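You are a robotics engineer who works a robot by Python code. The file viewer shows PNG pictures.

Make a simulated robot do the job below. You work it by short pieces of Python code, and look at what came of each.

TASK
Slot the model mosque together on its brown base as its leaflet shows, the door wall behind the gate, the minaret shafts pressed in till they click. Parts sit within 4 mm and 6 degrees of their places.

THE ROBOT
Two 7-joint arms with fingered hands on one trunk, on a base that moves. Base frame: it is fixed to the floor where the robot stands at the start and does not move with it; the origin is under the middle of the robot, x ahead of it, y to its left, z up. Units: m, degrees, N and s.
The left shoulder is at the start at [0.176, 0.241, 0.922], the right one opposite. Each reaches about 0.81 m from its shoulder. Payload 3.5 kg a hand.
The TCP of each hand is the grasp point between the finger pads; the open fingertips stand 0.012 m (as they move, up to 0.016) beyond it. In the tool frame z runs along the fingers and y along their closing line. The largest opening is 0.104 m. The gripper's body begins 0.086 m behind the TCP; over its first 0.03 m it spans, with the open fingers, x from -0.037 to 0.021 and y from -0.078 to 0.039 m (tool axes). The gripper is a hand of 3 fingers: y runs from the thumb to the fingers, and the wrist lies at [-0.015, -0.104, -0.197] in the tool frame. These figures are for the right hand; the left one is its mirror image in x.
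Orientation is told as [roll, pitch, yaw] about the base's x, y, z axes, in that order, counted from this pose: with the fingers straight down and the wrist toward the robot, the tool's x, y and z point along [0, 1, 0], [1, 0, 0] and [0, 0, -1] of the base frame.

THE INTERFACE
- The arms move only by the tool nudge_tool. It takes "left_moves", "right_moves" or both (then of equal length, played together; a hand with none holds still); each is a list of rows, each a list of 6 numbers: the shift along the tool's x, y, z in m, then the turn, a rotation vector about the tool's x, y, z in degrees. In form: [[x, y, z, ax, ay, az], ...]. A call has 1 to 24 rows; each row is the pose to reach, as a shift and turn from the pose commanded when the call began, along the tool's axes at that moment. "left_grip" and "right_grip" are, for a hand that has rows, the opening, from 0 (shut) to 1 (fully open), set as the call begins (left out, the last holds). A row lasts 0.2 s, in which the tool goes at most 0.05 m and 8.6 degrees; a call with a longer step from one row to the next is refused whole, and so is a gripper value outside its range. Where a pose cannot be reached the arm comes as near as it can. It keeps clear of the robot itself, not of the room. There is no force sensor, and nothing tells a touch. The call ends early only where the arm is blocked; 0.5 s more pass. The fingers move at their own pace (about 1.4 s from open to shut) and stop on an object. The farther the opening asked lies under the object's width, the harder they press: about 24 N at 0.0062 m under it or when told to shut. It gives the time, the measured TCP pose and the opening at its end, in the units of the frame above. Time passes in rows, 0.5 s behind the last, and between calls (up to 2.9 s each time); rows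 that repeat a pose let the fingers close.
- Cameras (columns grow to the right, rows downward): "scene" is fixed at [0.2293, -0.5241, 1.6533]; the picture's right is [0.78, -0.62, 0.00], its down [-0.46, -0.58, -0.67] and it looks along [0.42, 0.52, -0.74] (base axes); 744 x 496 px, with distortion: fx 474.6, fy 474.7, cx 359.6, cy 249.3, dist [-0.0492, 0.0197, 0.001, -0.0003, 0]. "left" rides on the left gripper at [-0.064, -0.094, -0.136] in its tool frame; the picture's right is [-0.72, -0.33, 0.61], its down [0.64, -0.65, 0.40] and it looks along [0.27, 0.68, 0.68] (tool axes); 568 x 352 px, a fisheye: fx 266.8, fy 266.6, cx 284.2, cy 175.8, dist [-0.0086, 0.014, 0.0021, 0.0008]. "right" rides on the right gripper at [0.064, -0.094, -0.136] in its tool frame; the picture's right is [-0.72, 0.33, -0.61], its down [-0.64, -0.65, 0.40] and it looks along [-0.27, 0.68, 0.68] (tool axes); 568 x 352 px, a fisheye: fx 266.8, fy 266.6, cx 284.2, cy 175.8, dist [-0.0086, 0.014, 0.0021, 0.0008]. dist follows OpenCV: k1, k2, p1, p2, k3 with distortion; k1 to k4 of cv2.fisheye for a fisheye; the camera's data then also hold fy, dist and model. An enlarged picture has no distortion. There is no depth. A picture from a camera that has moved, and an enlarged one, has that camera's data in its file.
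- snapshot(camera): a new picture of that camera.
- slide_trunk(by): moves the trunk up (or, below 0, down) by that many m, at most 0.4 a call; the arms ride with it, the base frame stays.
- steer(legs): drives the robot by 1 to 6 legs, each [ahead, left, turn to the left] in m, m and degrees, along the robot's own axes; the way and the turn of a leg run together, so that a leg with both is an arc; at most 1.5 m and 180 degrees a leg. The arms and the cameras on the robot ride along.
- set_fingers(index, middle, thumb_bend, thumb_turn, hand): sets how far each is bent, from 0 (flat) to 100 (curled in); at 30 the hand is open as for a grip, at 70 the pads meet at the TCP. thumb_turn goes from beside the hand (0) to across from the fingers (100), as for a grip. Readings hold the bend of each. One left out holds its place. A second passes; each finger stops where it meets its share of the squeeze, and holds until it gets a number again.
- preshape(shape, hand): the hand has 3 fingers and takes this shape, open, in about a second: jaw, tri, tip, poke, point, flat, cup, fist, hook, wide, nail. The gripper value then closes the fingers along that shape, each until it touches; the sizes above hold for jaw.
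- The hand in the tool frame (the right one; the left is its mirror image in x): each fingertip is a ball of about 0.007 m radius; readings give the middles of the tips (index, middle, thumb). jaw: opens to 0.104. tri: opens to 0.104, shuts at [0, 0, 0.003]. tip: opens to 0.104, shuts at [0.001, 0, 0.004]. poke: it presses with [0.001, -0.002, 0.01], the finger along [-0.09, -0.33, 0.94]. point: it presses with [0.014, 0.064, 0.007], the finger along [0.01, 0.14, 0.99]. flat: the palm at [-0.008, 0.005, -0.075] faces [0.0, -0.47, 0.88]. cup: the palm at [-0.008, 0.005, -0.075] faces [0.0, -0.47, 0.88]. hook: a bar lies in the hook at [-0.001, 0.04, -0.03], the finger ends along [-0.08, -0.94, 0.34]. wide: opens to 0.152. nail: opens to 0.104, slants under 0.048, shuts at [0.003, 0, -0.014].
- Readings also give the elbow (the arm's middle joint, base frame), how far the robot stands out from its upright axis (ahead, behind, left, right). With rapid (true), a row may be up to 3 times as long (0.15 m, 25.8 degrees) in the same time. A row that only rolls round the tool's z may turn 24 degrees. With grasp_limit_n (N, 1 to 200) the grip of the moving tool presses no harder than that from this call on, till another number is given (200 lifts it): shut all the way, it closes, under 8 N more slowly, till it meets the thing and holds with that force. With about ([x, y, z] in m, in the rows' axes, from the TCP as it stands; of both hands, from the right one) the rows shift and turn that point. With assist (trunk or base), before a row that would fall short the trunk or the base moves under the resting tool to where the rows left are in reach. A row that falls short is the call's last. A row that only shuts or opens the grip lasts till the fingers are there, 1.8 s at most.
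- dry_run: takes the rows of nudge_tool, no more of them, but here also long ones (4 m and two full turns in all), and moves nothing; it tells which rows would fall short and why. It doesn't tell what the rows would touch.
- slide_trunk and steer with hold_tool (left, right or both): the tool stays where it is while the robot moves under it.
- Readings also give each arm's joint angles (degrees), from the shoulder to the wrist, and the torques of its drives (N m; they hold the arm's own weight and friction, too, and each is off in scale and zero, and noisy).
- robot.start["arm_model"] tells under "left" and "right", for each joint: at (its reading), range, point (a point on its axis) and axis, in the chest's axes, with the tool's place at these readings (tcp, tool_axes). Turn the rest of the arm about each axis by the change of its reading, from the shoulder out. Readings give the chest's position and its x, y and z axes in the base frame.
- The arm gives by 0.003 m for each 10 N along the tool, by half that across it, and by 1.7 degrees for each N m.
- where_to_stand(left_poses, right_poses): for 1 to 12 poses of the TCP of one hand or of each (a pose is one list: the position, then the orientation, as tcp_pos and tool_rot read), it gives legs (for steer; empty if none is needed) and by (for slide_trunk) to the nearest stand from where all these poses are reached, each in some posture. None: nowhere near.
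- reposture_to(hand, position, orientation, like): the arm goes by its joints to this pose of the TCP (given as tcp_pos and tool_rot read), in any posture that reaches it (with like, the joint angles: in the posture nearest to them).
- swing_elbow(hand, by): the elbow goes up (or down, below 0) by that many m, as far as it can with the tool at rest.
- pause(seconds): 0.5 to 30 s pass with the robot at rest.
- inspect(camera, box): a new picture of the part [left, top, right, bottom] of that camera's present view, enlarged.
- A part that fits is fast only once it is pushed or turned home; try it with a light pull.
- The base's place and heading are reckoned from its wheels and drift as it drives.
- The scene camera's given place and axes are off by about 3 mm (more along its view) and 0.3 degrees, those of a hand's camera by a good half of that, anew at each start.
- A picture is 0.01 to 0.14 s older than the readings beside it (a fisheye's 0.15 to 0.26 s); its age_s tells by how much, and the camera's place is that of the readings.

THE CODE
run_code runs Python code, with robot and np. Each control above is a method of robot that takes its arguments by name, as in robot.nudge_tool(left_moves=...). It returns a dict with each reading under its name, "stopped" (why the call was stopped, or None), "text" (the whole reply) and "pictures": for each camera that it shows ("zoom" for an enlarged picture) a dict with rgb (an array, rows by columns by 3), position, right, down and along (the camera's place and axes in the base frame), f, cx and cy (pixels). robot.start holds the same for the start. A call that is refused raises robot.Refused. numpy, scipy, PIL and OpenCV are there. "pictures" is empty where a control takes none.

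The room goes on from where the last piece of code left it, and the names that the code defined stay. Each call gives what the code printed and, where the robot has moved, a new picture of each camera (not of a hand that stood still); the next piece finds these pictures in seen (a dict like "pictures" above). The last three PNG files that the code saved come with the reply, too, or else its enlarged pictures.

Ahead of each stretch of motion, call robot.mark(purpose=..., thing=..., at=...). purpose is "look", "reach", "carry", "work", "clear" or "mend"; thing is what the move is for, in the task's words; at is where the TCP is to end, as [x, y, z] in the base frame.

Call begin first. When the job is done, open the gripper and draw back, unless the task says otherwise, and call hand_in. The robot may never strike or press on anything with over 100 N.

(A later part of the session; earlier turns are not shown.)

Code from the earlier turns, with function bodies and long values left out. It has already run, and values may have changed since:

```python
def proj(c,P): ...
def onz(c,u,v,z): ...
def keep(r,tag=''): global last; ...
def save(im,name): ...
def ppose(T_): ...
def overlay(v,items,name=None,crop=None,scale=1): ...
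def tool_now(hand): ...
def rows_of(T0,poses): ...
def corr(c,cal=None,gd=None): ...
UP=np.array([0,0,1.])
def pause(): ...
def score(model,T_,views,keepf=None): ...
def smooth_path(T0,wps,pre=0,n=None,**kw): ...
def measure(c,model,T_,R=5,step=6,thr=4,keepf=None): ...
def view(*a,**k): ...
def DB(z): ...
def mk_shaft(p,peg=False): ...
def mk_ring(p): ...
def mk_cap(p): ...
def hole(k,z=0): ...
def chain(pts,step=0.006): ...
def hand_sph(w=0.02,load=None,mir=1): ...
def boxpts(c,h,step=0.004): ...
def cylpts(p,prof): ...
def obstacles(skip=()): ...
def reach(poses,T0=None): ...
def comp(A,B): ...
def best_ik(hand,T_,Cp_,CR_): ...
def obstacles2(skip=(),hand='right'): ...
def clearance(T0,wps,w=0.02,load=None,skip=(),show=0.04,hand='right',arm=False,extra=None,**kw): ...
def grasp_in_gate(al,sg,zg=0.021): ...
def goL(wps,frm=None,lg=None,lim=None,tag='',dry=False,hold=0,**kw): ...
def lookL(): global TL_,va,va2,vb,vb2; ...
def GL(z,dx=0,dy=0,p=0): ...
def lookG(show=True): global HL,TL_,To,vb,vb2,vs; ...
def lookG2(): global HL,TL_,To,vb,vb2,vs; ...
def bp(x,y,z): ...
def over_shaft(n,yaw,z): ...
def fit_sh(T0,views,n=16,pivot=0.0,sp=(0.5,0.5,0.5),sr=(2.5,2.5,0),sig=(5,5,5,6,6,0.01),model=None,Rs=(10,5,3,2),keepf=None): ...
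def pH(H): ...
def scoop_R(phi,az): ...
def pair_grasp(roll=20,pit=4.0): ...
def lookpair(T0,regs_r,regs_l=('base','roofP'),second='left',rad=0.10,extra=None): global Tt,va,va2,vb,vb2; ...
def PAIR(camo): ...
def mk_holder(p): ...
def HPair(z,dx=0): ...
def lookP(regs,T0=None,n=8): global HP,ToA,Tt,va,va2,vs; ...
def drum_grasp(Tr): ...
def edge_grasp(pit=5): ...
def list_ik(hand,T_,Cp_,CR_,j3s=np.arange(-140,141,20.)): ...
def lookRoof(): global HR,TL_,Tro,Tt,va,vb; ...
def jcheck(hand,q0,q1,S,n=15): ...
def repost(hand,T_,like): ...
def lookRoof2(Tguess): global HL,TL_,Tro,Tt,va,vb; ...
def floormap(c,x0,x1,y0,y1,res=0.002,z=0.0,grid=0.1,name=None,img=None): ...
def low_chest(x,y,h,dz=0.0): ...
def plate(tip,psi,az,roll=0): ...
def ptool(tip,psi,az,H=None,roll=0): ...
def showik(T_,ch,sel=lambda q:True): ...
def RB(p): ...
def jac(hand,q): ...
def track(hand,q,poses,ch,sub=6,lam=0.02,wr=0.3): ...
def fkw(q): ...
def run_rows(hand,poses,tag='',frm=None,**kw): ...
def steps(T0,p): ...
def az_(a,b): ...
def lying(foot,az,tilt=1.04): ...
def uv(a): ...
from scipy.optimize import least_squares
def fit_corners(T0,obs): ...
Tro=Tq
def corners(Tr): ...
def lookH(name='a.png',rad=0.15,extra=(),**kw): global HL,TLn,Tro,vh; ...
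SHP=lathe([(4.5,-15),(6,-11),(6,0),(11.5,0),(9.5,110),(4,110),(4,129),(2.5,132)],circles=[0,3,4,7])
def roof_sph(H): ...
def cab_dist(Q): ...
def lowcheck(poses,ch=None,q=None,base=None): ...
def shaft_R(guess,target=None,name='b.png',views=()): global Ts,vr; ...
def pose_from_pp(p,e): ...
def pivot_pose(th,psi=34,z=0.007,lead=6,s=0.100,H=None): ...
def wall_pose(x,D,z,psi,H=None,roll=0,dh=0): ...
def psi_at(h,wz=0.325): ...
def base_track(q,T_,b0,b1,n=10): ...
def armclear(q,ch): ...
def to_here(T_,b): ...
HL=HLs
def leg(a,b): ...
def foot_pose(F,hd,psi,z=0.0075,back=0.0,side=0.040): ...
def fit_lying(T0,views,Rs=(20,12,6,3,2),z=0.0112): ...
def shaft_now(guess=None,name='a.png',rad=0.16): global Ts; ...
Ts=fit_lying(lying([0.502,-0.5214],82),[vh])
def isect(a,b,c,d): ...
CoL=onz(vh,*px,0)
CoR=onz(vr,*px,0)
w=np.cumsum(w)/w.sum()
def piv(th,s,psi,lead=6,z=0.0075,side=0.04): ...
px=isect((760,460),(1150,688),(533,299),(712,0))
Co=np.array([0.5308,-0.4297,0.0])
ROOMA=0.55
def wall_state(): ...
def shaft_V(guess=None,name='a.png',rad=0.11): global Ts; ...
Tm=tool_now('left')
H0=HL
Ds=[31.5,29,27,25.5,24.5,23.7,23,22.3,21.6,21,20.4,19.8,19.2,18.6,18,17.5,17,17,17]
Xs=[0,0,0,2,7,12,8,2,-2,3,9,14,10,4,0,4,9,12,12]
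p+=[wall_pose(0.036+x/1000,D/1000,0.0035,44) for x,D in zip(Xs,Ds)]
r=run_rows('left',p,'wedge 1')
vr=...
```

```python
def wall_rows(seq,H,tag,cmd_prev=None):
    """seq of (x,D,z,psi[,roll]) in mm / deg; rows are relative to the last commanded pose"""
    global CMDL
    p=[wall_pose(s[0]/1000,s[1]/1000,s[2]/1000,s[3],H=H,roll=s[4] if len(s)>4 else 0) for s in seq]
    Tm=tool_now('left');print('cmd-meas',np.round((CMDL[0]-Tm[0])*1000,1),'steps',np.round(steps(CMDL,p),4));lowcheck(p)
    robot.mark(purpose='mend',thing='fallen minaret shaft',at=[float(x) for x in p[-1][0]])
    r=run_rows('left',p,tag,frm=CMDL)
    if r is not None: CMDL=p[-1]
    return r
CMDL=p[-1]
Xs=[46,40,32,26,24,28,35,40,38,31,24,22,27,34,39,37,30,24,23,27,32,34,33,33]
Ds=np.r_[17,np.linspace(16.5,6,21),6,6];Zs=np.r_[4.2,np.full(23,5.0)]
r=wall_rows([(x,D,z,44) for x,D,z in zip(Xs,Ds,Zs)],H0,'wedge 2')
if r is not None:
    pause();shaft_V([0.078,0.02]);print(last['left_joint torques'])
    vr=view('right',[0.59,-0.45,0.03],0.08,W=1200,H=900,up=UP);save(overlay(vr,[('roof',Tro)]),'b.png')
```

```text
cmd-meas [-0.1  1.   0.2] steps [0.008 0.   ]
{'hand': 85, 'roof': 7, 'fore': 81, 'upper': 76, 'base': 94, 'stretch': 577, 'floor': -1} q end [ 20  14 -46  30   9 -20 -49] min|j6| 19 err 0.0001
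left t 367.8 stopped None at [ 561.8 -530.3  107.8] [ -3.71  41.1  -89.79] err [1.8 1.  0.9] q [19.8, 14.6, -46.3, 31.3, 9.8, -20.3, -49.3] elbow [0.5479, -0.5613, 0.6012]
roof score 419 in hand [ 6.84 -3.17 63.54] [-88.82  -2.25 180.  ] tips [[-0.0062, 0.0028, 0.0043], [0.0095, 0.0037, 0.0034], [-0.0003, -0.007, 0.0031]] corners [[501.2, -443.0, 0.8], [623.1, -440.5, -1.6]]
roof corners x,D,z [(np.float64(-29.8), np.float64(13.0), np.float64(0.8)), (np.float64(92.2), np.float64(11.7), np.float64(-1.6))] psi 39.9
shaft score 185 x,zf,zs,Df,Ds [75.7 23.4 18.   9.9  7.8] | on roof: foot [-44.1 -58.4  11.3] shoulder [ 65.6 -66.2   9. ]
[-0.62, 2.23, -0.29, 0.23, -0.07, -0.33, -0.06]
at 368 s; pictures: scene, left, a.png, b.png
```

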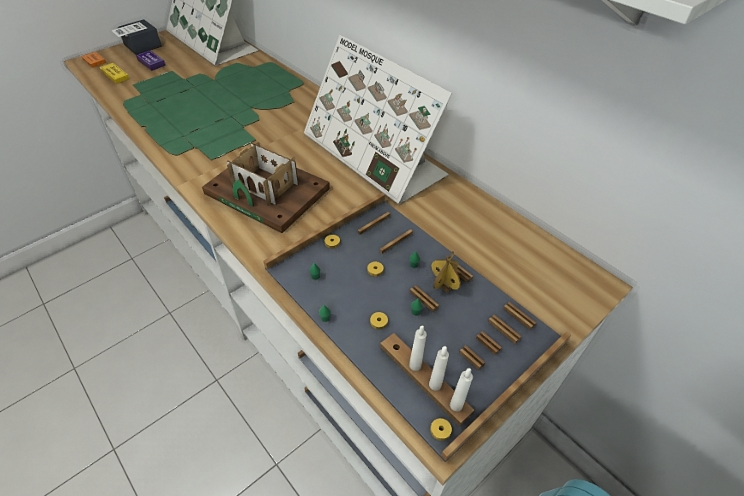

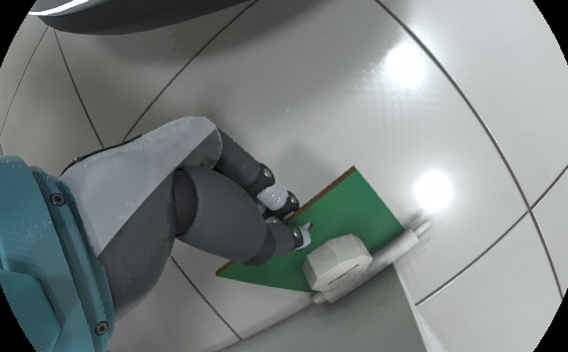

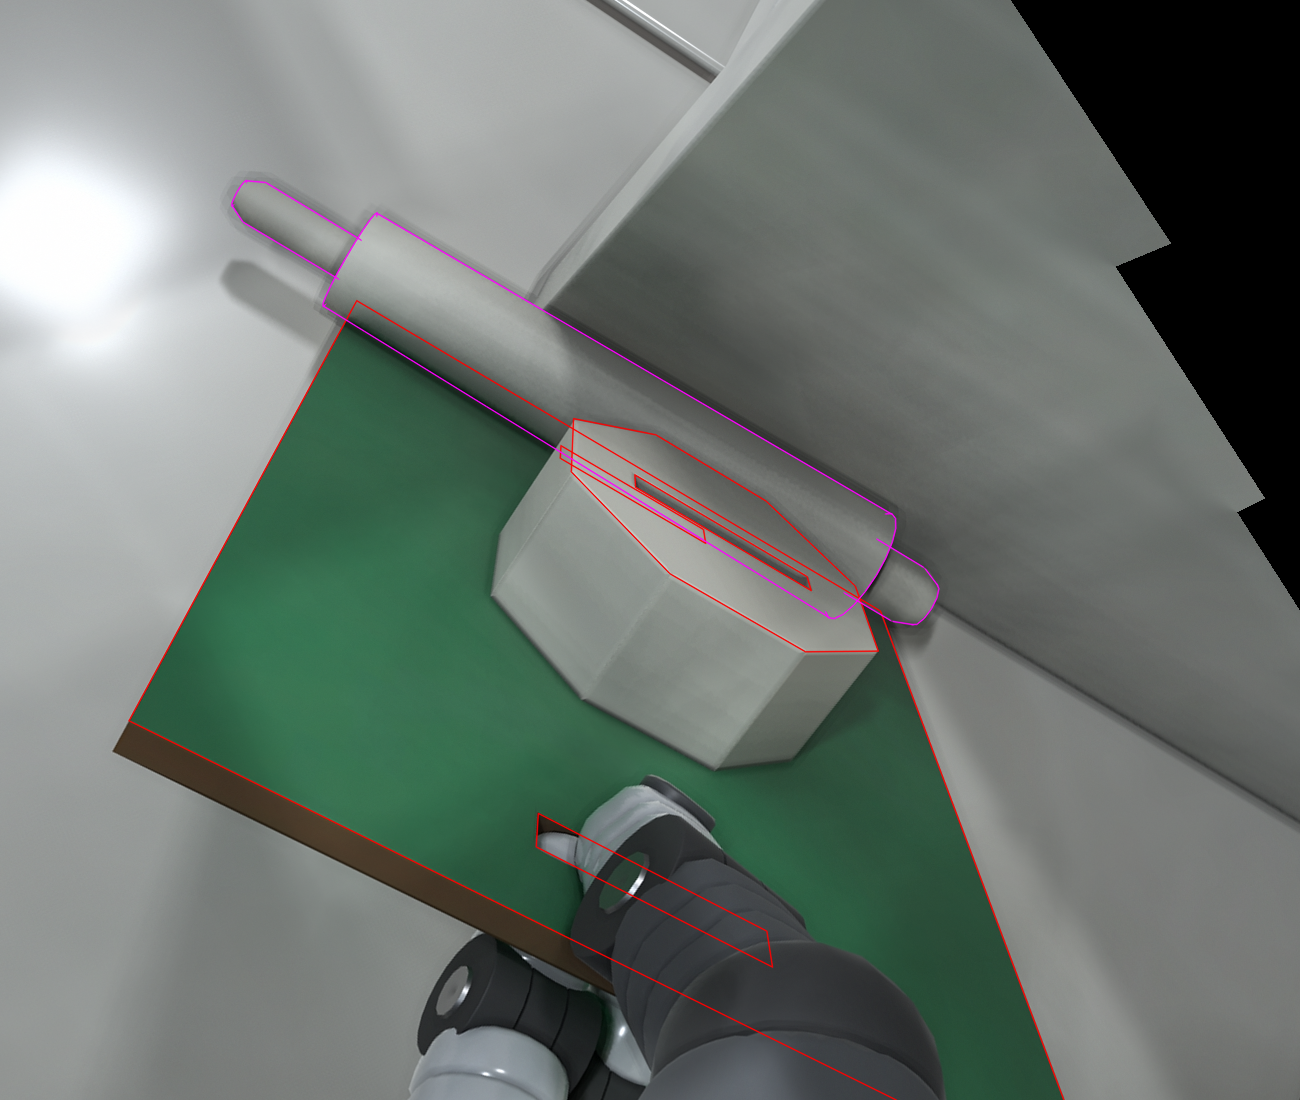

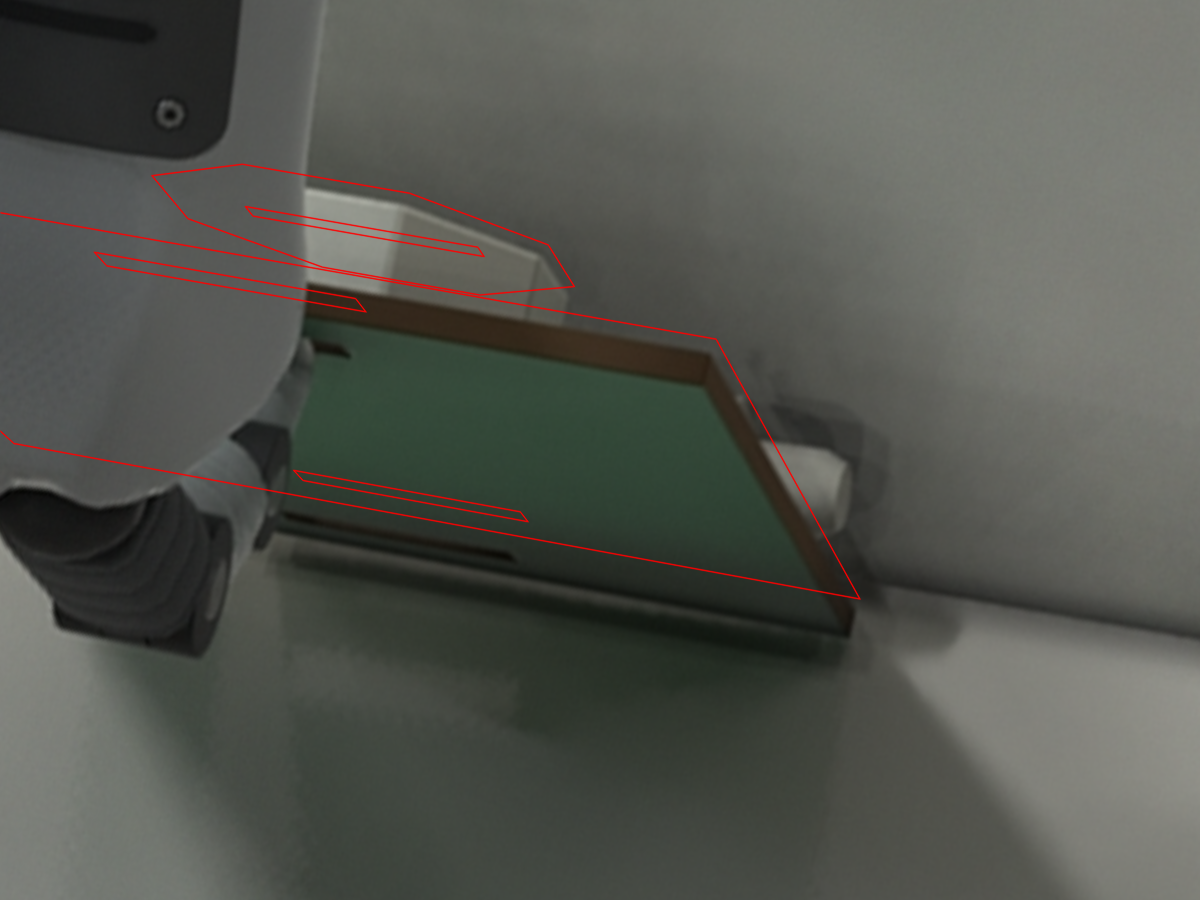

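```python
Co=Co+uv(90+ROOMA)*0.0014
def psi_z(z): return psi_at(z/1000,0.3255+0.17*z/1000)-1.3
print([round(psi_z(z),1) for z in (5,20,60,120,180,240,300,330)])
Zs=5+np.cumsum(np.r_[0.7,1.3,1.8,np.full(18,2.7),2,1,0.3]);saw=np.r_[[3,7,5,0,-5,-7,-3,3,7,5,0,-5,-7,-3,3,7,5,0,-5,-6,-3,0,1,1]]
seq=[(33+s,7.4-3.2*min(1,(i+1)/12),z,max(44,psi_z(z)),3.0*np.clip((z-10)/40,0,1)) for i,(s,z) in enumerate(zip(saw,Zs))];print(seq[-1])
r=wall_rows(seq,H0,'lift 1')
if r is not None:
    pause();shaft_V([0.076,0.07]);print(last['left_joint torques'])
    vr=view('right',[0.59,-0.45,0.07],0.08,W=1200,H=900,up=UP);save(overlay(vr,[('roof',Tro)]),'b.png')
```

```text
[np.float64(40.5), np.float64(45.3), np.float64(55.5), np.float64(67.4), np.float64(77.5), np.float64(86.6), np.float64(95.2), np.float64(99.4)]
(np.int64(34), 4.2, np.float64(60.70000000000001), np.float64(55.66101710466042), np.float64(3.0))
cmd-meas [-1.7 -1.  -0.8] steps [0.0066 0.8404]
{'hand': 85, 'roof': 6, 'fore': 63, 'upper': 58, 'base': 92, 'stretch': 575, 'floor': -1} q end [ 16  13 -44  45  -9 -44 -35] min|j6| 20 err 0.0001
left t 373.5 stopped None at [ 566.5 -546.3  141.8] [ -9.26  52.62 -94.08] err [1.1 0.3 0.5] q [16.2, 13.4, -44.1, 46.2, -7.6, -44.2, -36.0] elbow [0.53, -0.5681, 0.5999]
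roof score 454 in hand [ 6.25 -1.53 63.15] [-87.2   -1.98 179.14] tips [[-0.0062, 0.0028, 0.0043], [0.012, 0.0026, 0.0034], [-0.001, -0.0071, 0.0026]] corners [[499.3, -442.7, 55.3], [621.0, -437.9, 47.4]]
roof corners x,D,z [(np.float64(-31.6), np.float64(14.1), np.float64(55.3)), (np.float64(90.1), np.float64(10.5), np.float64(47.4))] psi 50.0
shaft score 177 x,zf,zs,Df,Ds [75.7 70.9 70.9 10.5  8.6] | on roof: foot [-45.1 -61.9  11.6] shoulder [ 64.5 -70.4   9.3]
[-0.79, 1.93, -0.46, 1.28, -0.13, -0.53, -0.07]
at 374 s; pictures: scene, left, a.png, b.png
```

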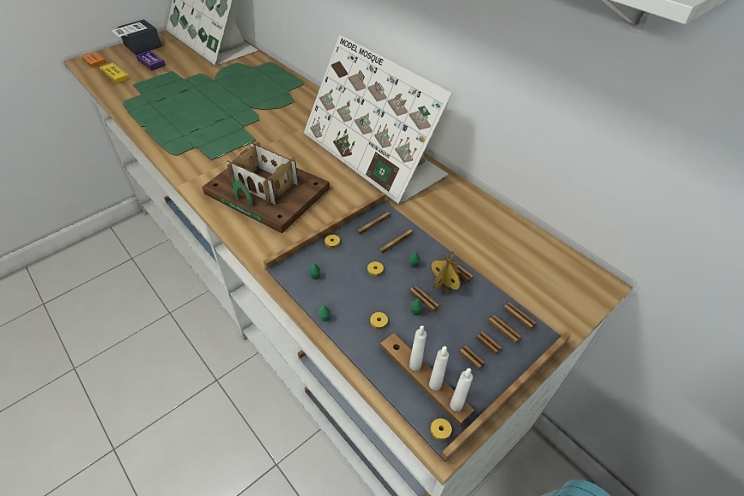

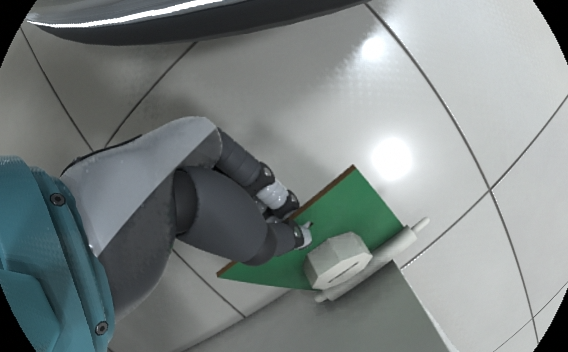

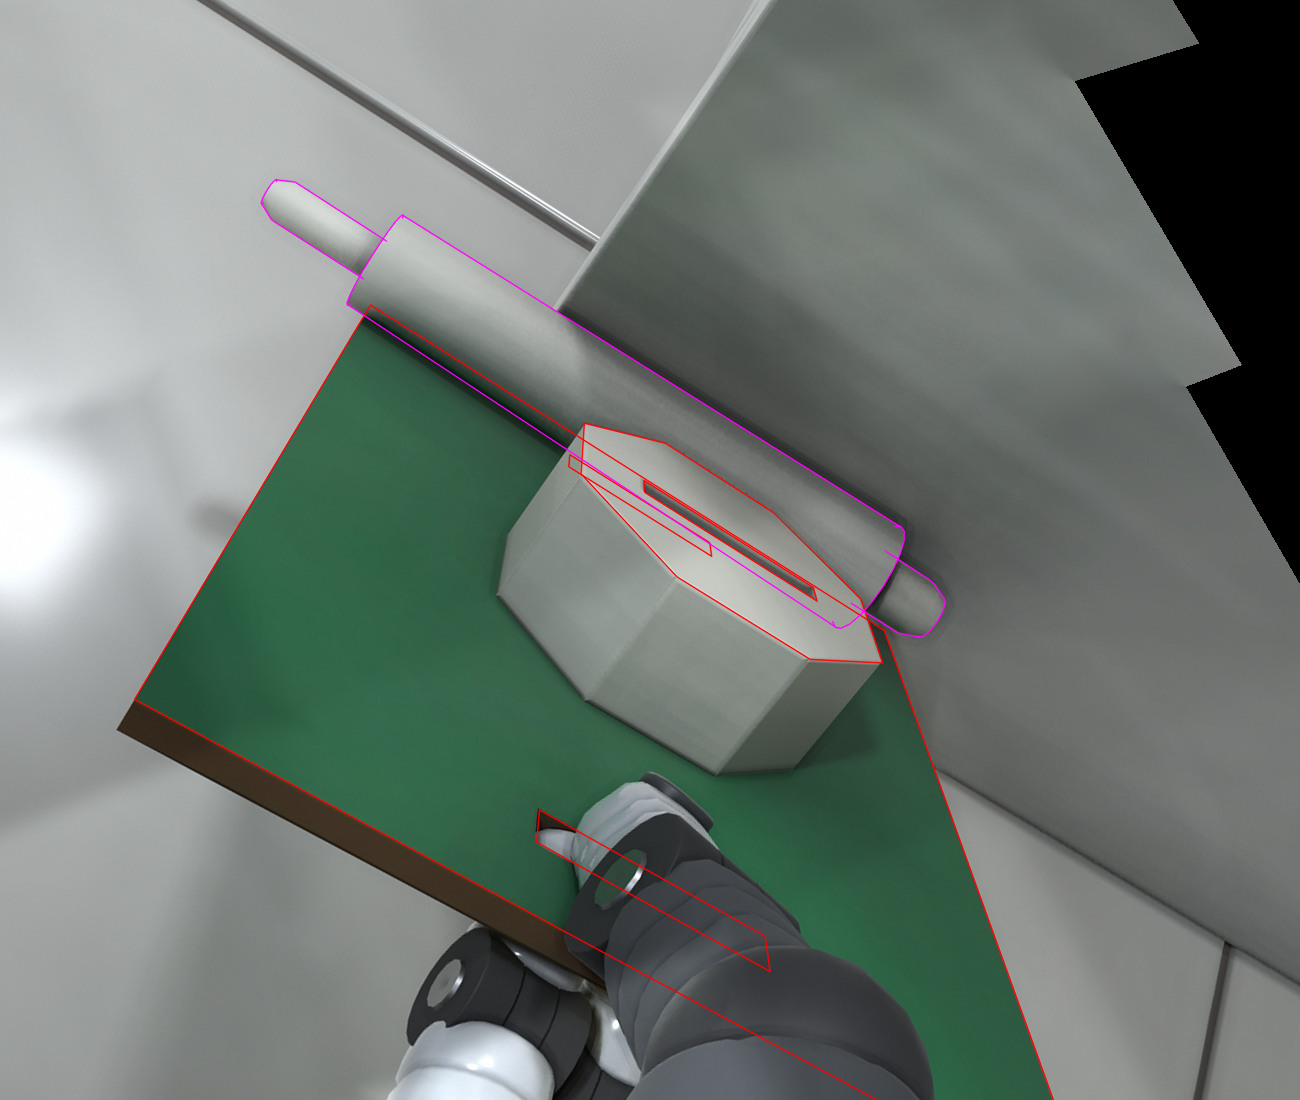

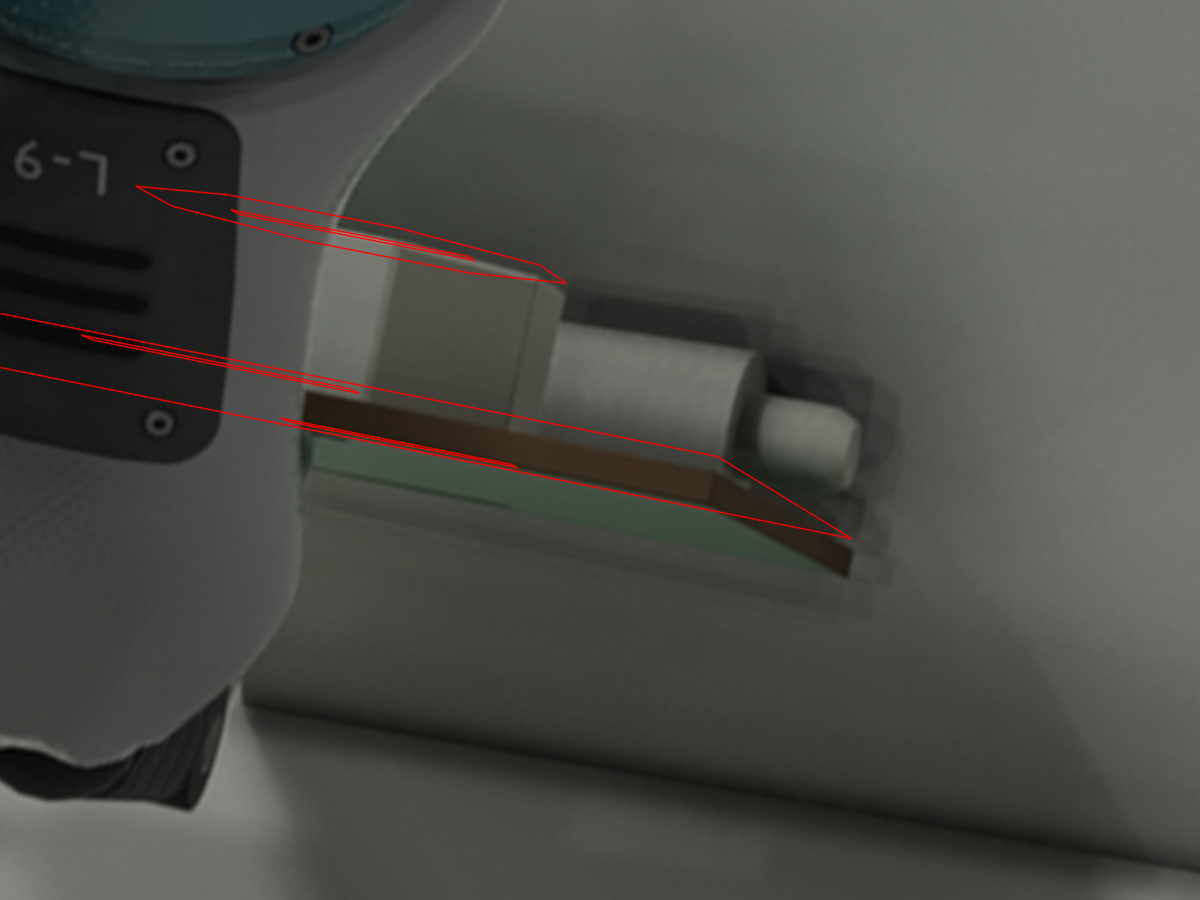

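```python
def blend_rows(cmd,poses,n=6):
    """start the new series at the last commanded pose and fade the offset out"""
    return poses
H1=HL
def psi_a(z,H=None): 
    H=H or HL;pit=-ppose(H)[1][0]-90
    return psi_at(z/1000,0.3265+0.09*z/1000)-3.8+pit
print([round(psi_a(z),1) for z in (51,100,180,240,300,330)])
Zs=51.4+np.cumsum(np.r_[1.5,3,4.5,np.full(18,6.2),4.5,2.5,0.8]);saw=np.r_[[3,7,5,0,-5,-7,-3,3,7,5,0,-5,-7,-3,3,6,4,0,-3,-4,-2,0,0,0]]
seq=[]
for i,(s,z) in enumerate(zip(saw,Zs)):
    k=min(1,(i+1)/8);ps=max(50,psi_a(z));seq.append((30+s,(1-k)*12.3+k*(3.5+6*np.cos(np.radians(ps))),z,ps,3.7))
print(seq[-1])
r=wall_rows(seq,H1,'lift 2')
if r is not None:
    pause();shaft_V([0.076,0.195]);print(last['left_joint torques'])
    vr=view('right',[0.59,-0.45,0.19],0.08,W=1200,H=900,up=UP);save(overlay(vr,[('roof',Tro)]),'b.png')
```

```text
[np.float64(49.0), np.float64(60.0), np.float64(74.7), np.float64(84.5), np.float64(93.8), np.float64(98.3)]
(np.int64(30), np.float64(5.084036641444377), np.float64(179.80000000000004), np.float64(74.69209612103387), 3.7)
cmd-meas [-0.7 -0.6 -0.5] steps [0.007  1.4621]
{'hand': 102, 'roof': 4, 'fore': 79, 'upper': 74, 'base': 69, 'stretch': 555, 'floor': 49} q end [ 14   6 -48  50 -28 -76 -23] min|j6| 44 err 0.0
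left t 379.1 stopped None at [ 560.  -566.5  218.3] [ -21.77   76.2  -108.8 ] err [-0.5  0.4  0.1] q [14.4, 5.9, -48.0, 51.5, -27.2, -76.4, -23.9] elbow [0.5189, -0.6073, 0.5998]
roof score 515 in hand [ 7.8  -3.63 63.46] [-88.91  -2.62 172.25] tips [[-0.0041, 0.0039, 0.0039], [0.012, 0.0026, 0.0034], [0.0, -0.0073, 0.0029]] corners [[502.7, -432.7, 179.9], [624.4, -429.4, 186.4]]
roof corners x,D,z [(np.float64(-28.2), np.float64(4.1), np.float64(179.9)), (np.float64(93.6), np.float64(2.0), np.float64(186.4))] psi 75.9
shaft score 195 x,zf,zs,Df,Ds [ 72.2 205.7 196.5  11.5   9. ] | on roof: foot [-40.5 -62.3  11.6] shoulder [ 69.4 -67.3   9.5]
[-1.14, -1.06, -0.82, 1.66, -0.21, -0.93, -0.07]
at 380 s; pictures: scene, left, a.png, b.png
```

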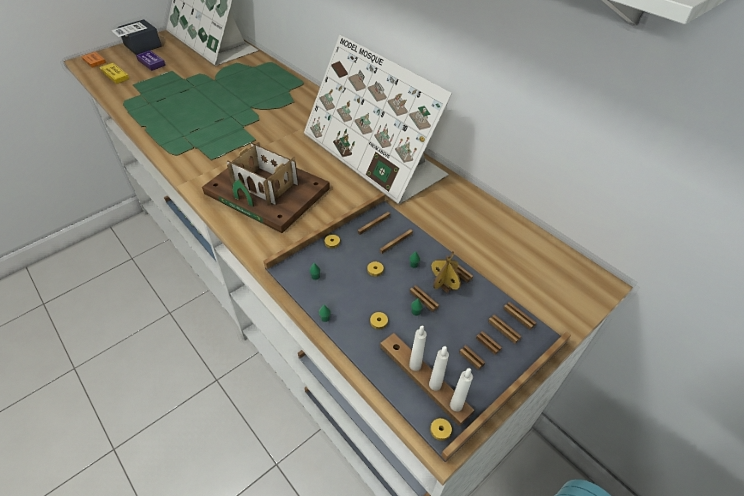

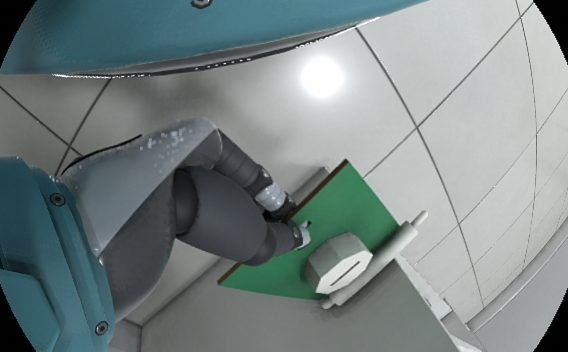

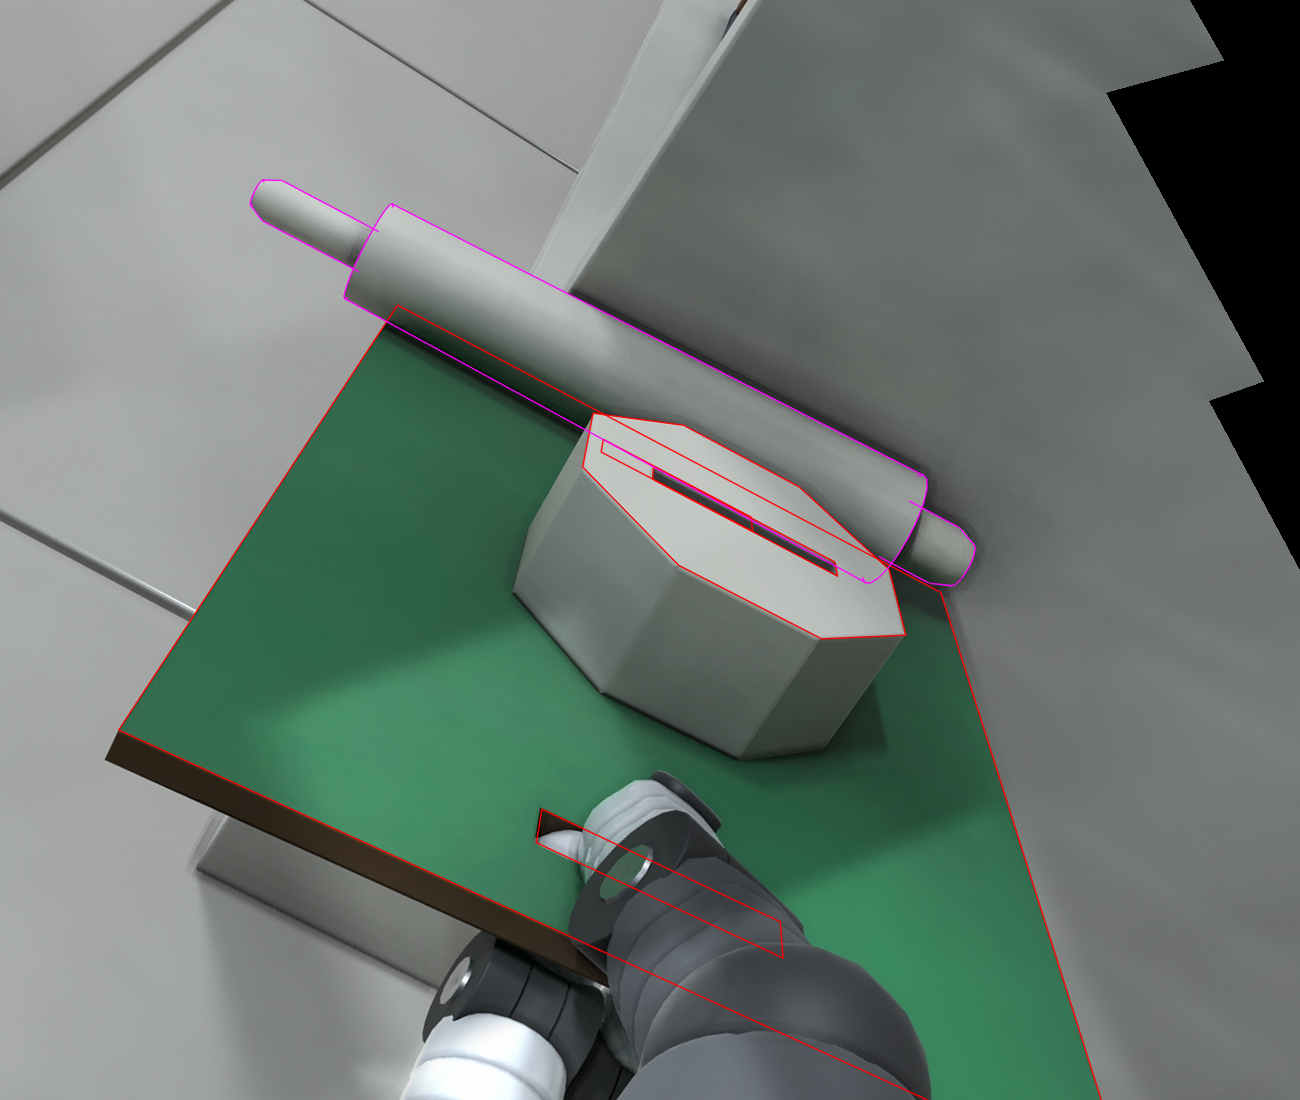

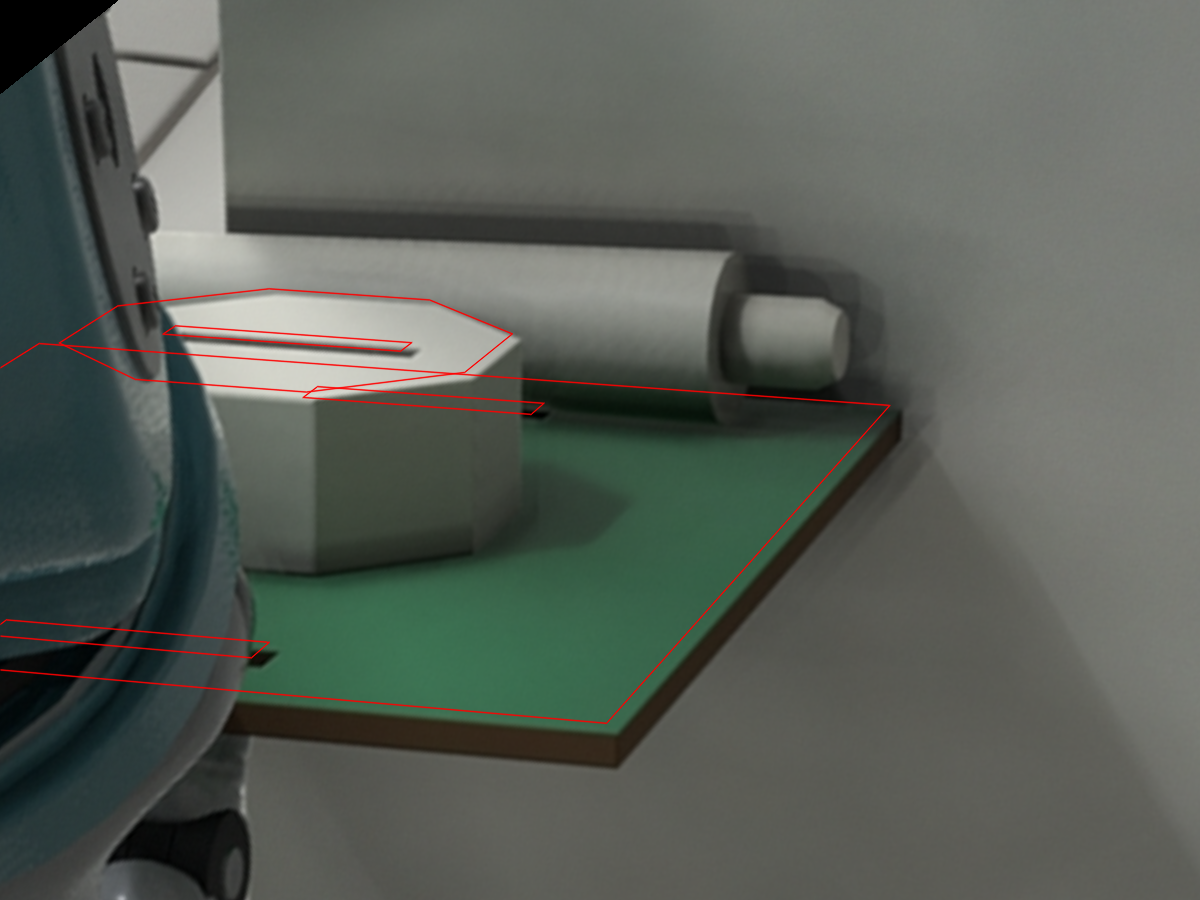

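```python
H2=HL
print([round(psi_a(z,H2),1) for z in (183,240,280,300,330,350)])
Zs=183.2+np.cumsum(np.r_[2,4,6,np.full(8,8.0),np.full(10,6.0),4,2.5,1])
seq=[]
for i,z in enumerate(Zs):
    k=min(1,(i+1)/8);ps=psi_a(z,H2)-1.2*(1-k)+0.0;ps=max(ps,76.0);seq.append((32.7,(1-k)*3.0+k*(3.5+6*np.cos(np.radians(ps)))+max(0,ps-93)*0.8,z,ps,-3.05*(1-k)+1.0*k))
print(seq[0],seq[-1])
r=wall_rows(seq,H2,'lift 3')
def shaft_on_roof(guess,name='a.png',rad=0.11):
    """shaft lying on the roof: foot x, y and skew in the roof's frame"""
    global Ts,SR
    lookH(name=None,rad=rad);c=corr(vh);best=None
    mk=lambda x:comp(Tro,lying([x[0],x[1],0.0115],x[2]))
    for dy in (0,-0.008,0.008,-0.016,-0.024):
      for da in (0,-6,6):
        x=np.array([guess[0],guess[1]+dy,guess[2]+da])
        for R in (24,12,6,3,2):
            P,q,N=measure(c,SHP,mk(x),R,keepf=None,thr=4);x0=x.copy()
            if len(P)<10: break
            def f(x):
                p,Rm=mk(x);return np.r_[np.sum((proj(c,p+P@Rm.T)-q)*N,1),(x-x0)*np.array([100,100,0.1])]
            x=least_squares(f,x,x_scale=[.001,.001,1],loss='cauchy',f_scale=max(0.6,R/4)).x
        sc=score(SHP,mk(x),[vh])
        if best is None or sc>best[0]: best=(sc,x)
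    SR=best[1];Ts=mk(SR);com=np.r_[SR[:2],0]+uv(SR[2])*0.051
    print('shaft score',round(best[0]),'foot on roof',np.round(SR[:2]*1000,1),'skew',round(SR[2],1),'com',np.round(com[:2]*1000,1),'| lean back',round(np.degrees(np.arcsin(-Tro[1][2,1])),1),'left side up',round(np.degrees(np.arcsin(Tro[1][2,0])),1))
    if name: save(overlay(vh,[('roof',Tro),(SHP,Ts,(255,0,255))]),name)
if r is not None:
    pause();shaft_on_roof([-0.0405,-0.037,0]);wall_state();print(last['left_joint torques'])
    vr=view('right',Tro[0],0.10,W=1200,H=900,up=UP);save(overlay(vr,[('roof',Tro)]),'b.png')
```

```text
[np.float64(76.9), np.float64(86.2), np.float64(92.4), np.float64(95.5), np.float64(100.0), np.float64(103.0)]
(32.7, np.float64(3.2405886464015325), np.float64(185.2), np.float64(76.2638238219626), -2.5437499999999997) (32.7, np.float64(7.7071143142781), np.float64(326.7), np.float64(99.49626813347814), 1.0)
cmd-meas [ 0.5 -0.6 -0.1] steps [0.005  1.5538]
{'hand': 126, 'roof': 2, 'fore': 124, 'upper': 117, 'base': 63, 'stretch': 556, 'floor': 182} q end [  16    0  -50   47  -34 -102  -23] min|j6| 77 err 0.0
left hand would fall short: row 11, 12, 13, 14, 15, 16, 17, 18, 19, 20, 21, 22, 23, 24 (row 11: the arm would meet the robot's body; short by 0.006 m and 1.0 degrees; no clear posture reaches the last pose from here; it does with the base 0.0 m ahead and -0.1 to the left; it does with the tool turned by [-15.0, -1.0, 2.0] degrees about the base axes; with assist the robot looks for a place from which the rows are in reach)
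left fingertips at the last pose, as now bent (base frame): [[0.557, -0.57, 0.305], [0.573, -0.57, 0.303], [0.563, -0.573, 0.315]]
at 380 s; pictures: scene
```

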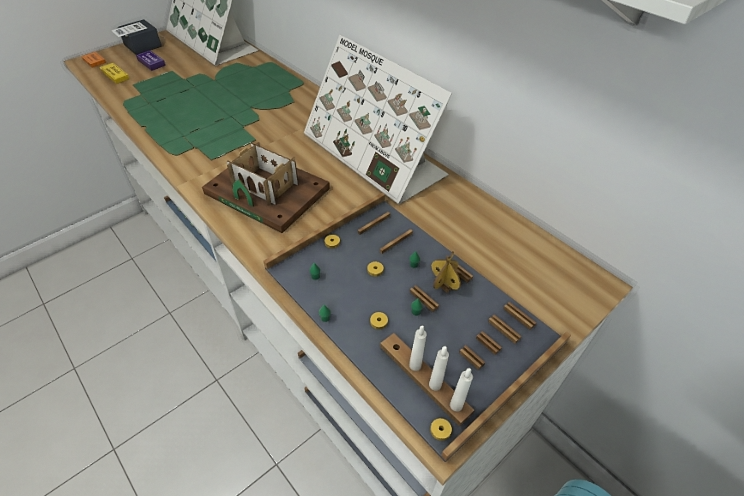

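```python
def lift3(dx):
    seq=[]
    for i,z in enumerate(Zs):
        k=min(1,(i+1)/8);ps=psi_a(z,H2)-1.2*(1-k);ps=max(ps,76.0);u=(z-Zs[0])/(Zs[-1]-Zs[0])
        seq.append((32.7+dx*(1-(1-u)**1.5),(1-k)*3.0+k*(3.5+6*np.cos(np.radians(ps)))+max(0,ps-93)*0.8,z,ps,-3.05*(1-k)+1.0*k))
    return seq
for dx in (20,35,50,65,80):
    p=[wall_pose(s[0]/1000,s[1]/1000,s[2]/1000,s[3],H=H2,roll=s[4]) for s in lift3(dx)]
    print(dx,robot.dry_run(left_moves=rows_of(CMDL,p))['text'][:170].replace('\n',' '))
```

```text
20 every row is in reach left fingertips at the last pose, as now bent (base frame): [[0.577, -0.57, 0.305], [0.593, -0.57, 0.303], [0.583, -0.573, 0.314]]
35 every row is in reach left fingertips at the last pose, as now bent (base frame): [[0.592, -0.57, 0.305], [0.608, -0.57, 0.303], [0.598, -0.573, 0.314]]
50 every row is in reach left fingertips at the last pose, as now bent (base frame): [[0.607, -0.57, 0.304], [0.623, -0.57, 0.303], [0.613, -0.572, 0.314]]
65 every row is in reach left fingertips at the last pose, as now bent (base frame): [[0.622, -0.57, 0.304], [0.638, -0.569, 0.303], [0.628, -0.572, 0.314]]
80 every row is in reach left fingertips at the last pose, as now bent (base frame): [[0.637, -0.569, 0.304], [0.653, -0.569, 0.303], [0.643, -0.572, 0.314]]
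at 380 s; pictures: scene
```

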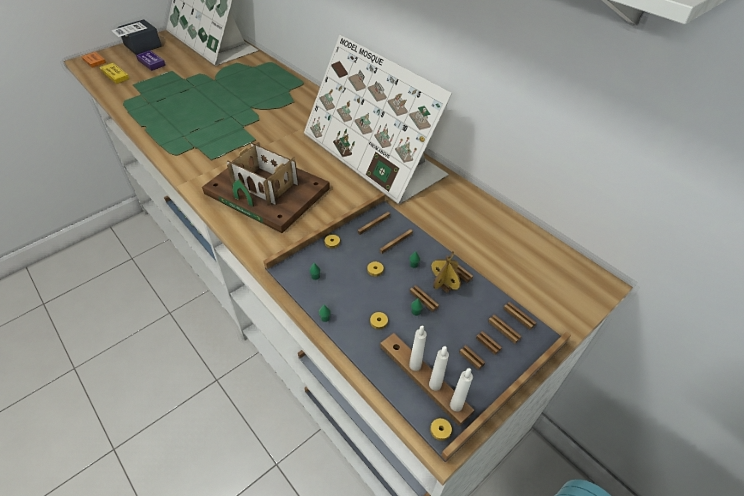

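```python
r=wall_rows(lift3(40),H2,'lift 3')
if r is not None:
    pause();shaft_on_roof([-0.0405,-0.037,0]);wall_state();print(last['left_joint torques'])
    vr=view('right',Tro[0],0.10,W=1200,H=900,up=UP);save(overlay(vr,[('roof',Tro)]),'b.png')
```

```text
cmd-meas [ 0.5 -0.6 -0.1] steps [0.0058 1.5538]
{'hand': 126, 'roof': 2, 'fore': 124, 'upper': 117, 'base': 69, 'stretch': 558, 'floor': 182} q end [  21   -1  -49   45  -33 -102  -26] min|j6| 77 err 0.0
left t 385.1 stopped None at [ 598.9 -572.6  307.3] [-142.38   76.45  131.49] err [-0.3  0.9  1.4] q [21.0, -1.2, -48.7, 45.4, -33.2, -102.5, -26.6] elbow [0.5506, -0.6461, 0.5962]
roof score 419 in hand [ 8.32 -6.32 63.19] [-92.27  -2.83 177.15] tips [[-0.0041, 0.0039, 0.0039], [0.0102, 0.0041, 0.0031], [0.0013, -0.0059, 0.0029]] corners [[543.7, -437.1, 341.0], [665.0, -434.3, 328.4]]
shaft score 190 foot on roof [-41.1 -35.6] skew -0.8 com [  9.9 -36.3] | lean back 12.6 left side up 5.9
roof corners x,D,z [(np.float64(12.8), np.float64(8.9), np.float64(341.0)), (np.float64(134.2), np.float64(7.3), np.float64(328.4))] psi 76.0
[0.13, -2.66, -0.98, 1.97, -0.27, -1.15, -0.13]
at 386 s; pictures: scene, left, a.png, b.png
```

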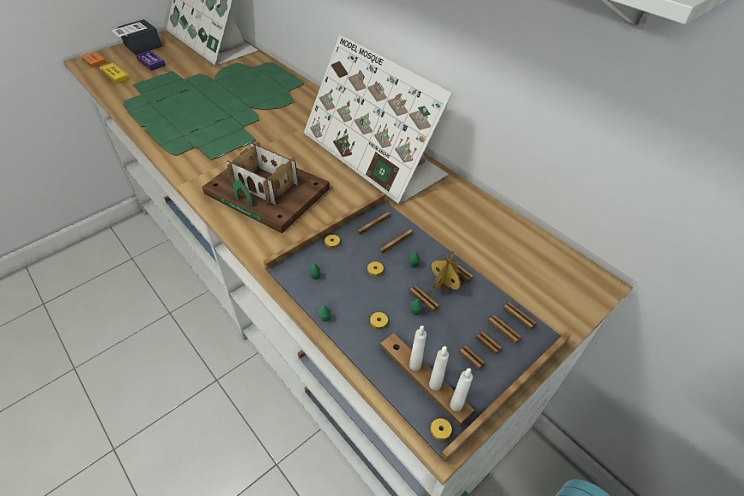

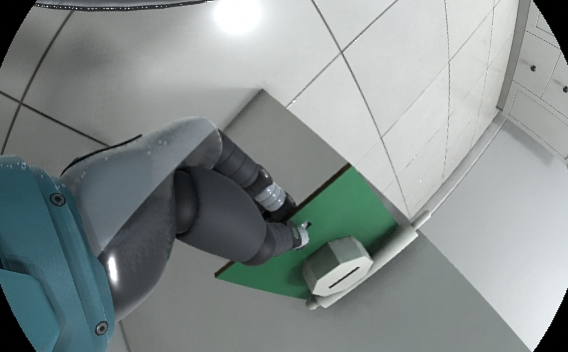

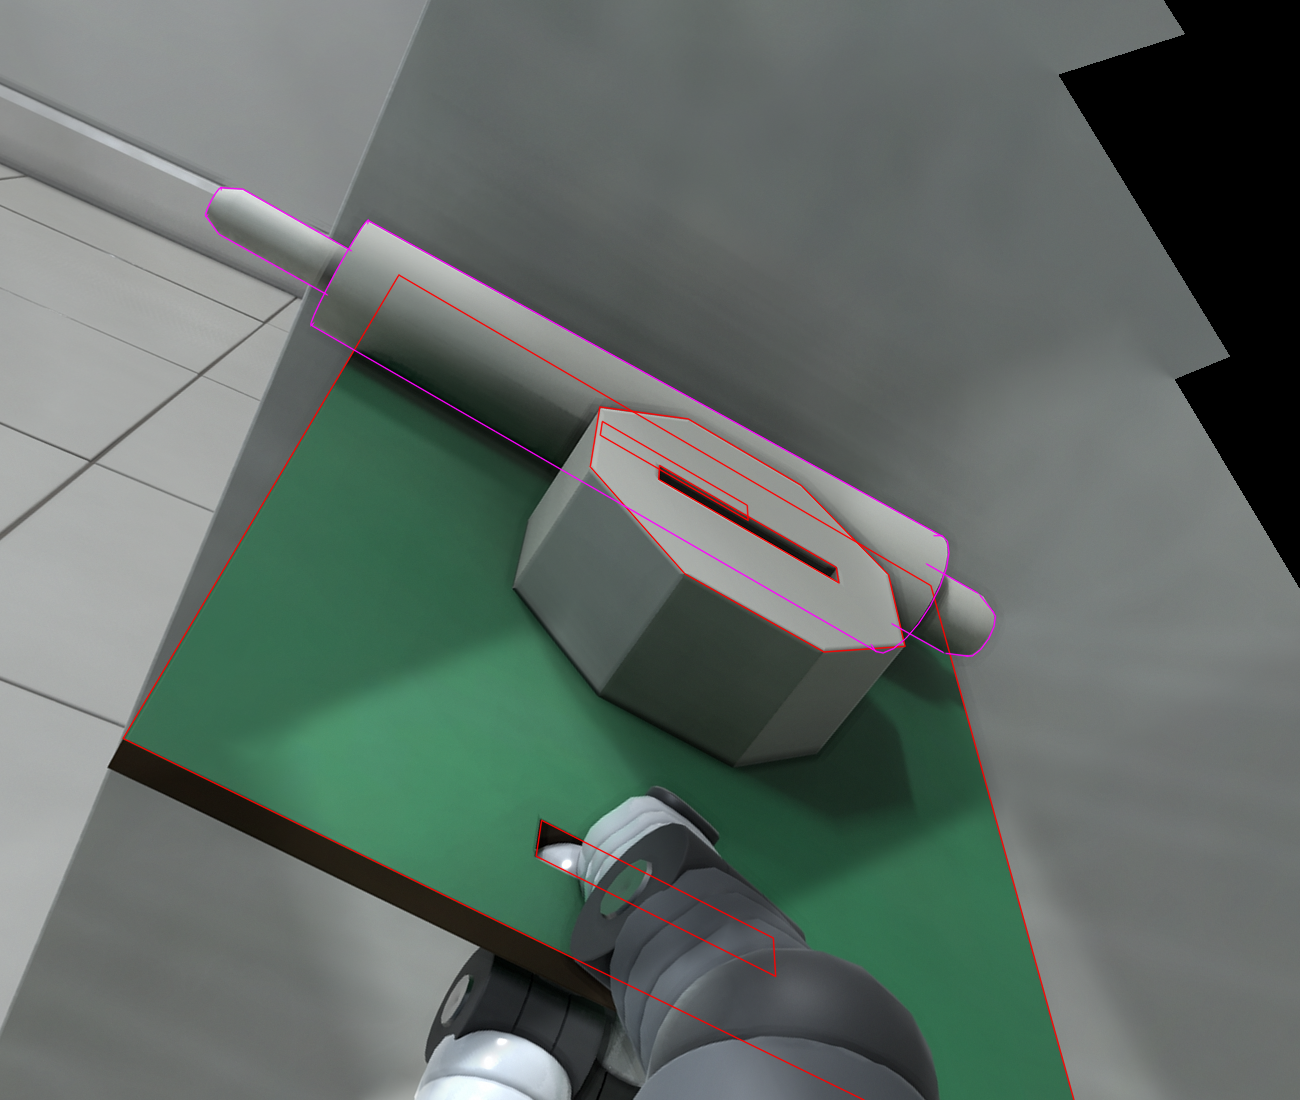

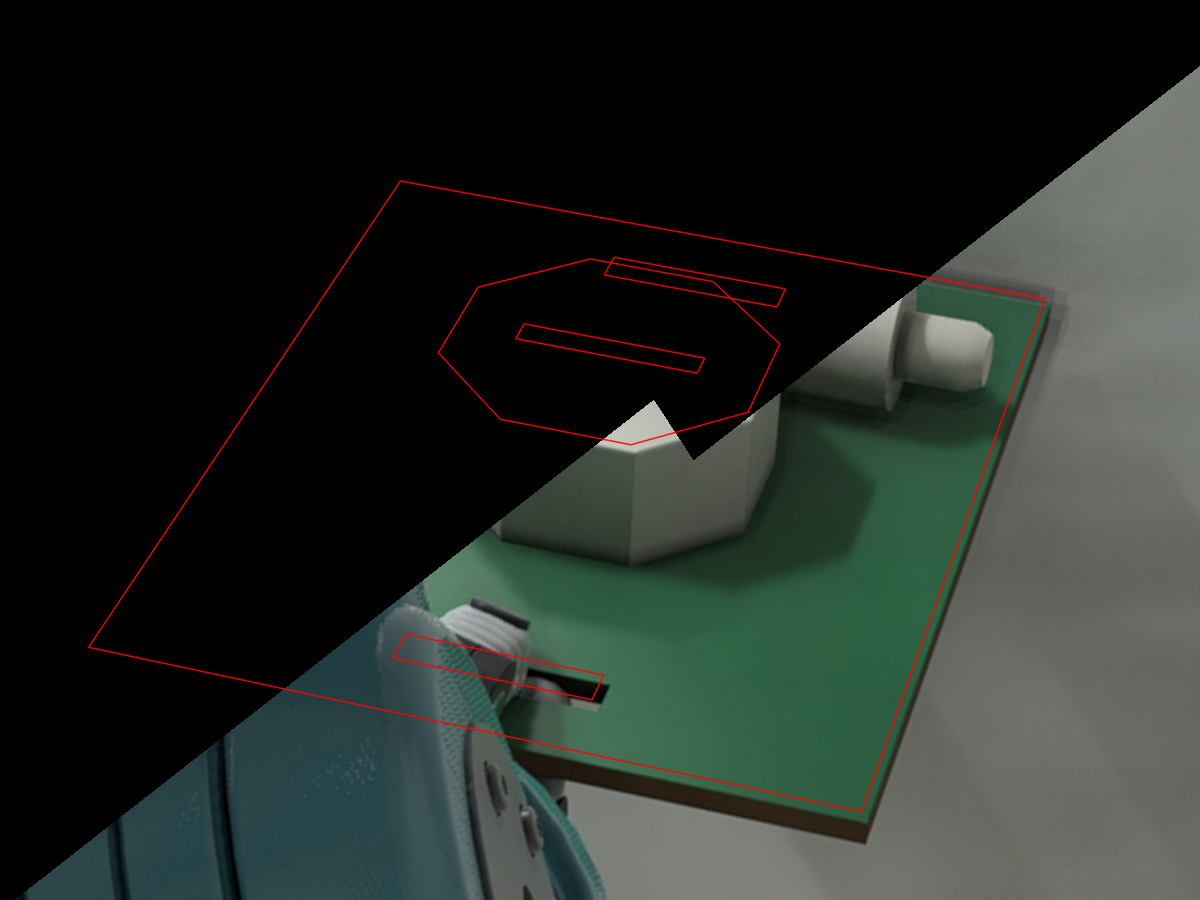

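```python
robot.mark(purpose='mend',thing='fallen minaret shaft, carried on the roof',at=[0.13,-0.66,0.31])
r=keep(robot.steer(legs=[[-0.47,-0.09,0]]),'away from the cabinet');print(r['stopped'],r['clock'],r['robot x, y, heading'],r['left_tcp_pos'])
pause();shaft_on_roof(SR)
```

```text
None 388.5 [-0.0757, -0.9531, -0.1] [0.138, -0.6678, 0.3075]
roof score 443 in hand [ 8.46 -6.24 63.11] [-92.01  -3.11 176.57] tips [[-0.0041, 0.0039, 0.0039], [0.0102, 0.0041, 0.0031], [0.0013, -0.0059, 0.0029]] corners [[81.0, -531.3, 340.5], [202.5, -529.7, 328.9]]
shaft score 197 foot on roof [-41.1 -35.8] skew -0.8 com [  9.9 -36.6] | lean back 12.3 left side up 5.4
at 389 s; pictures: scene, right, left, a.png
```

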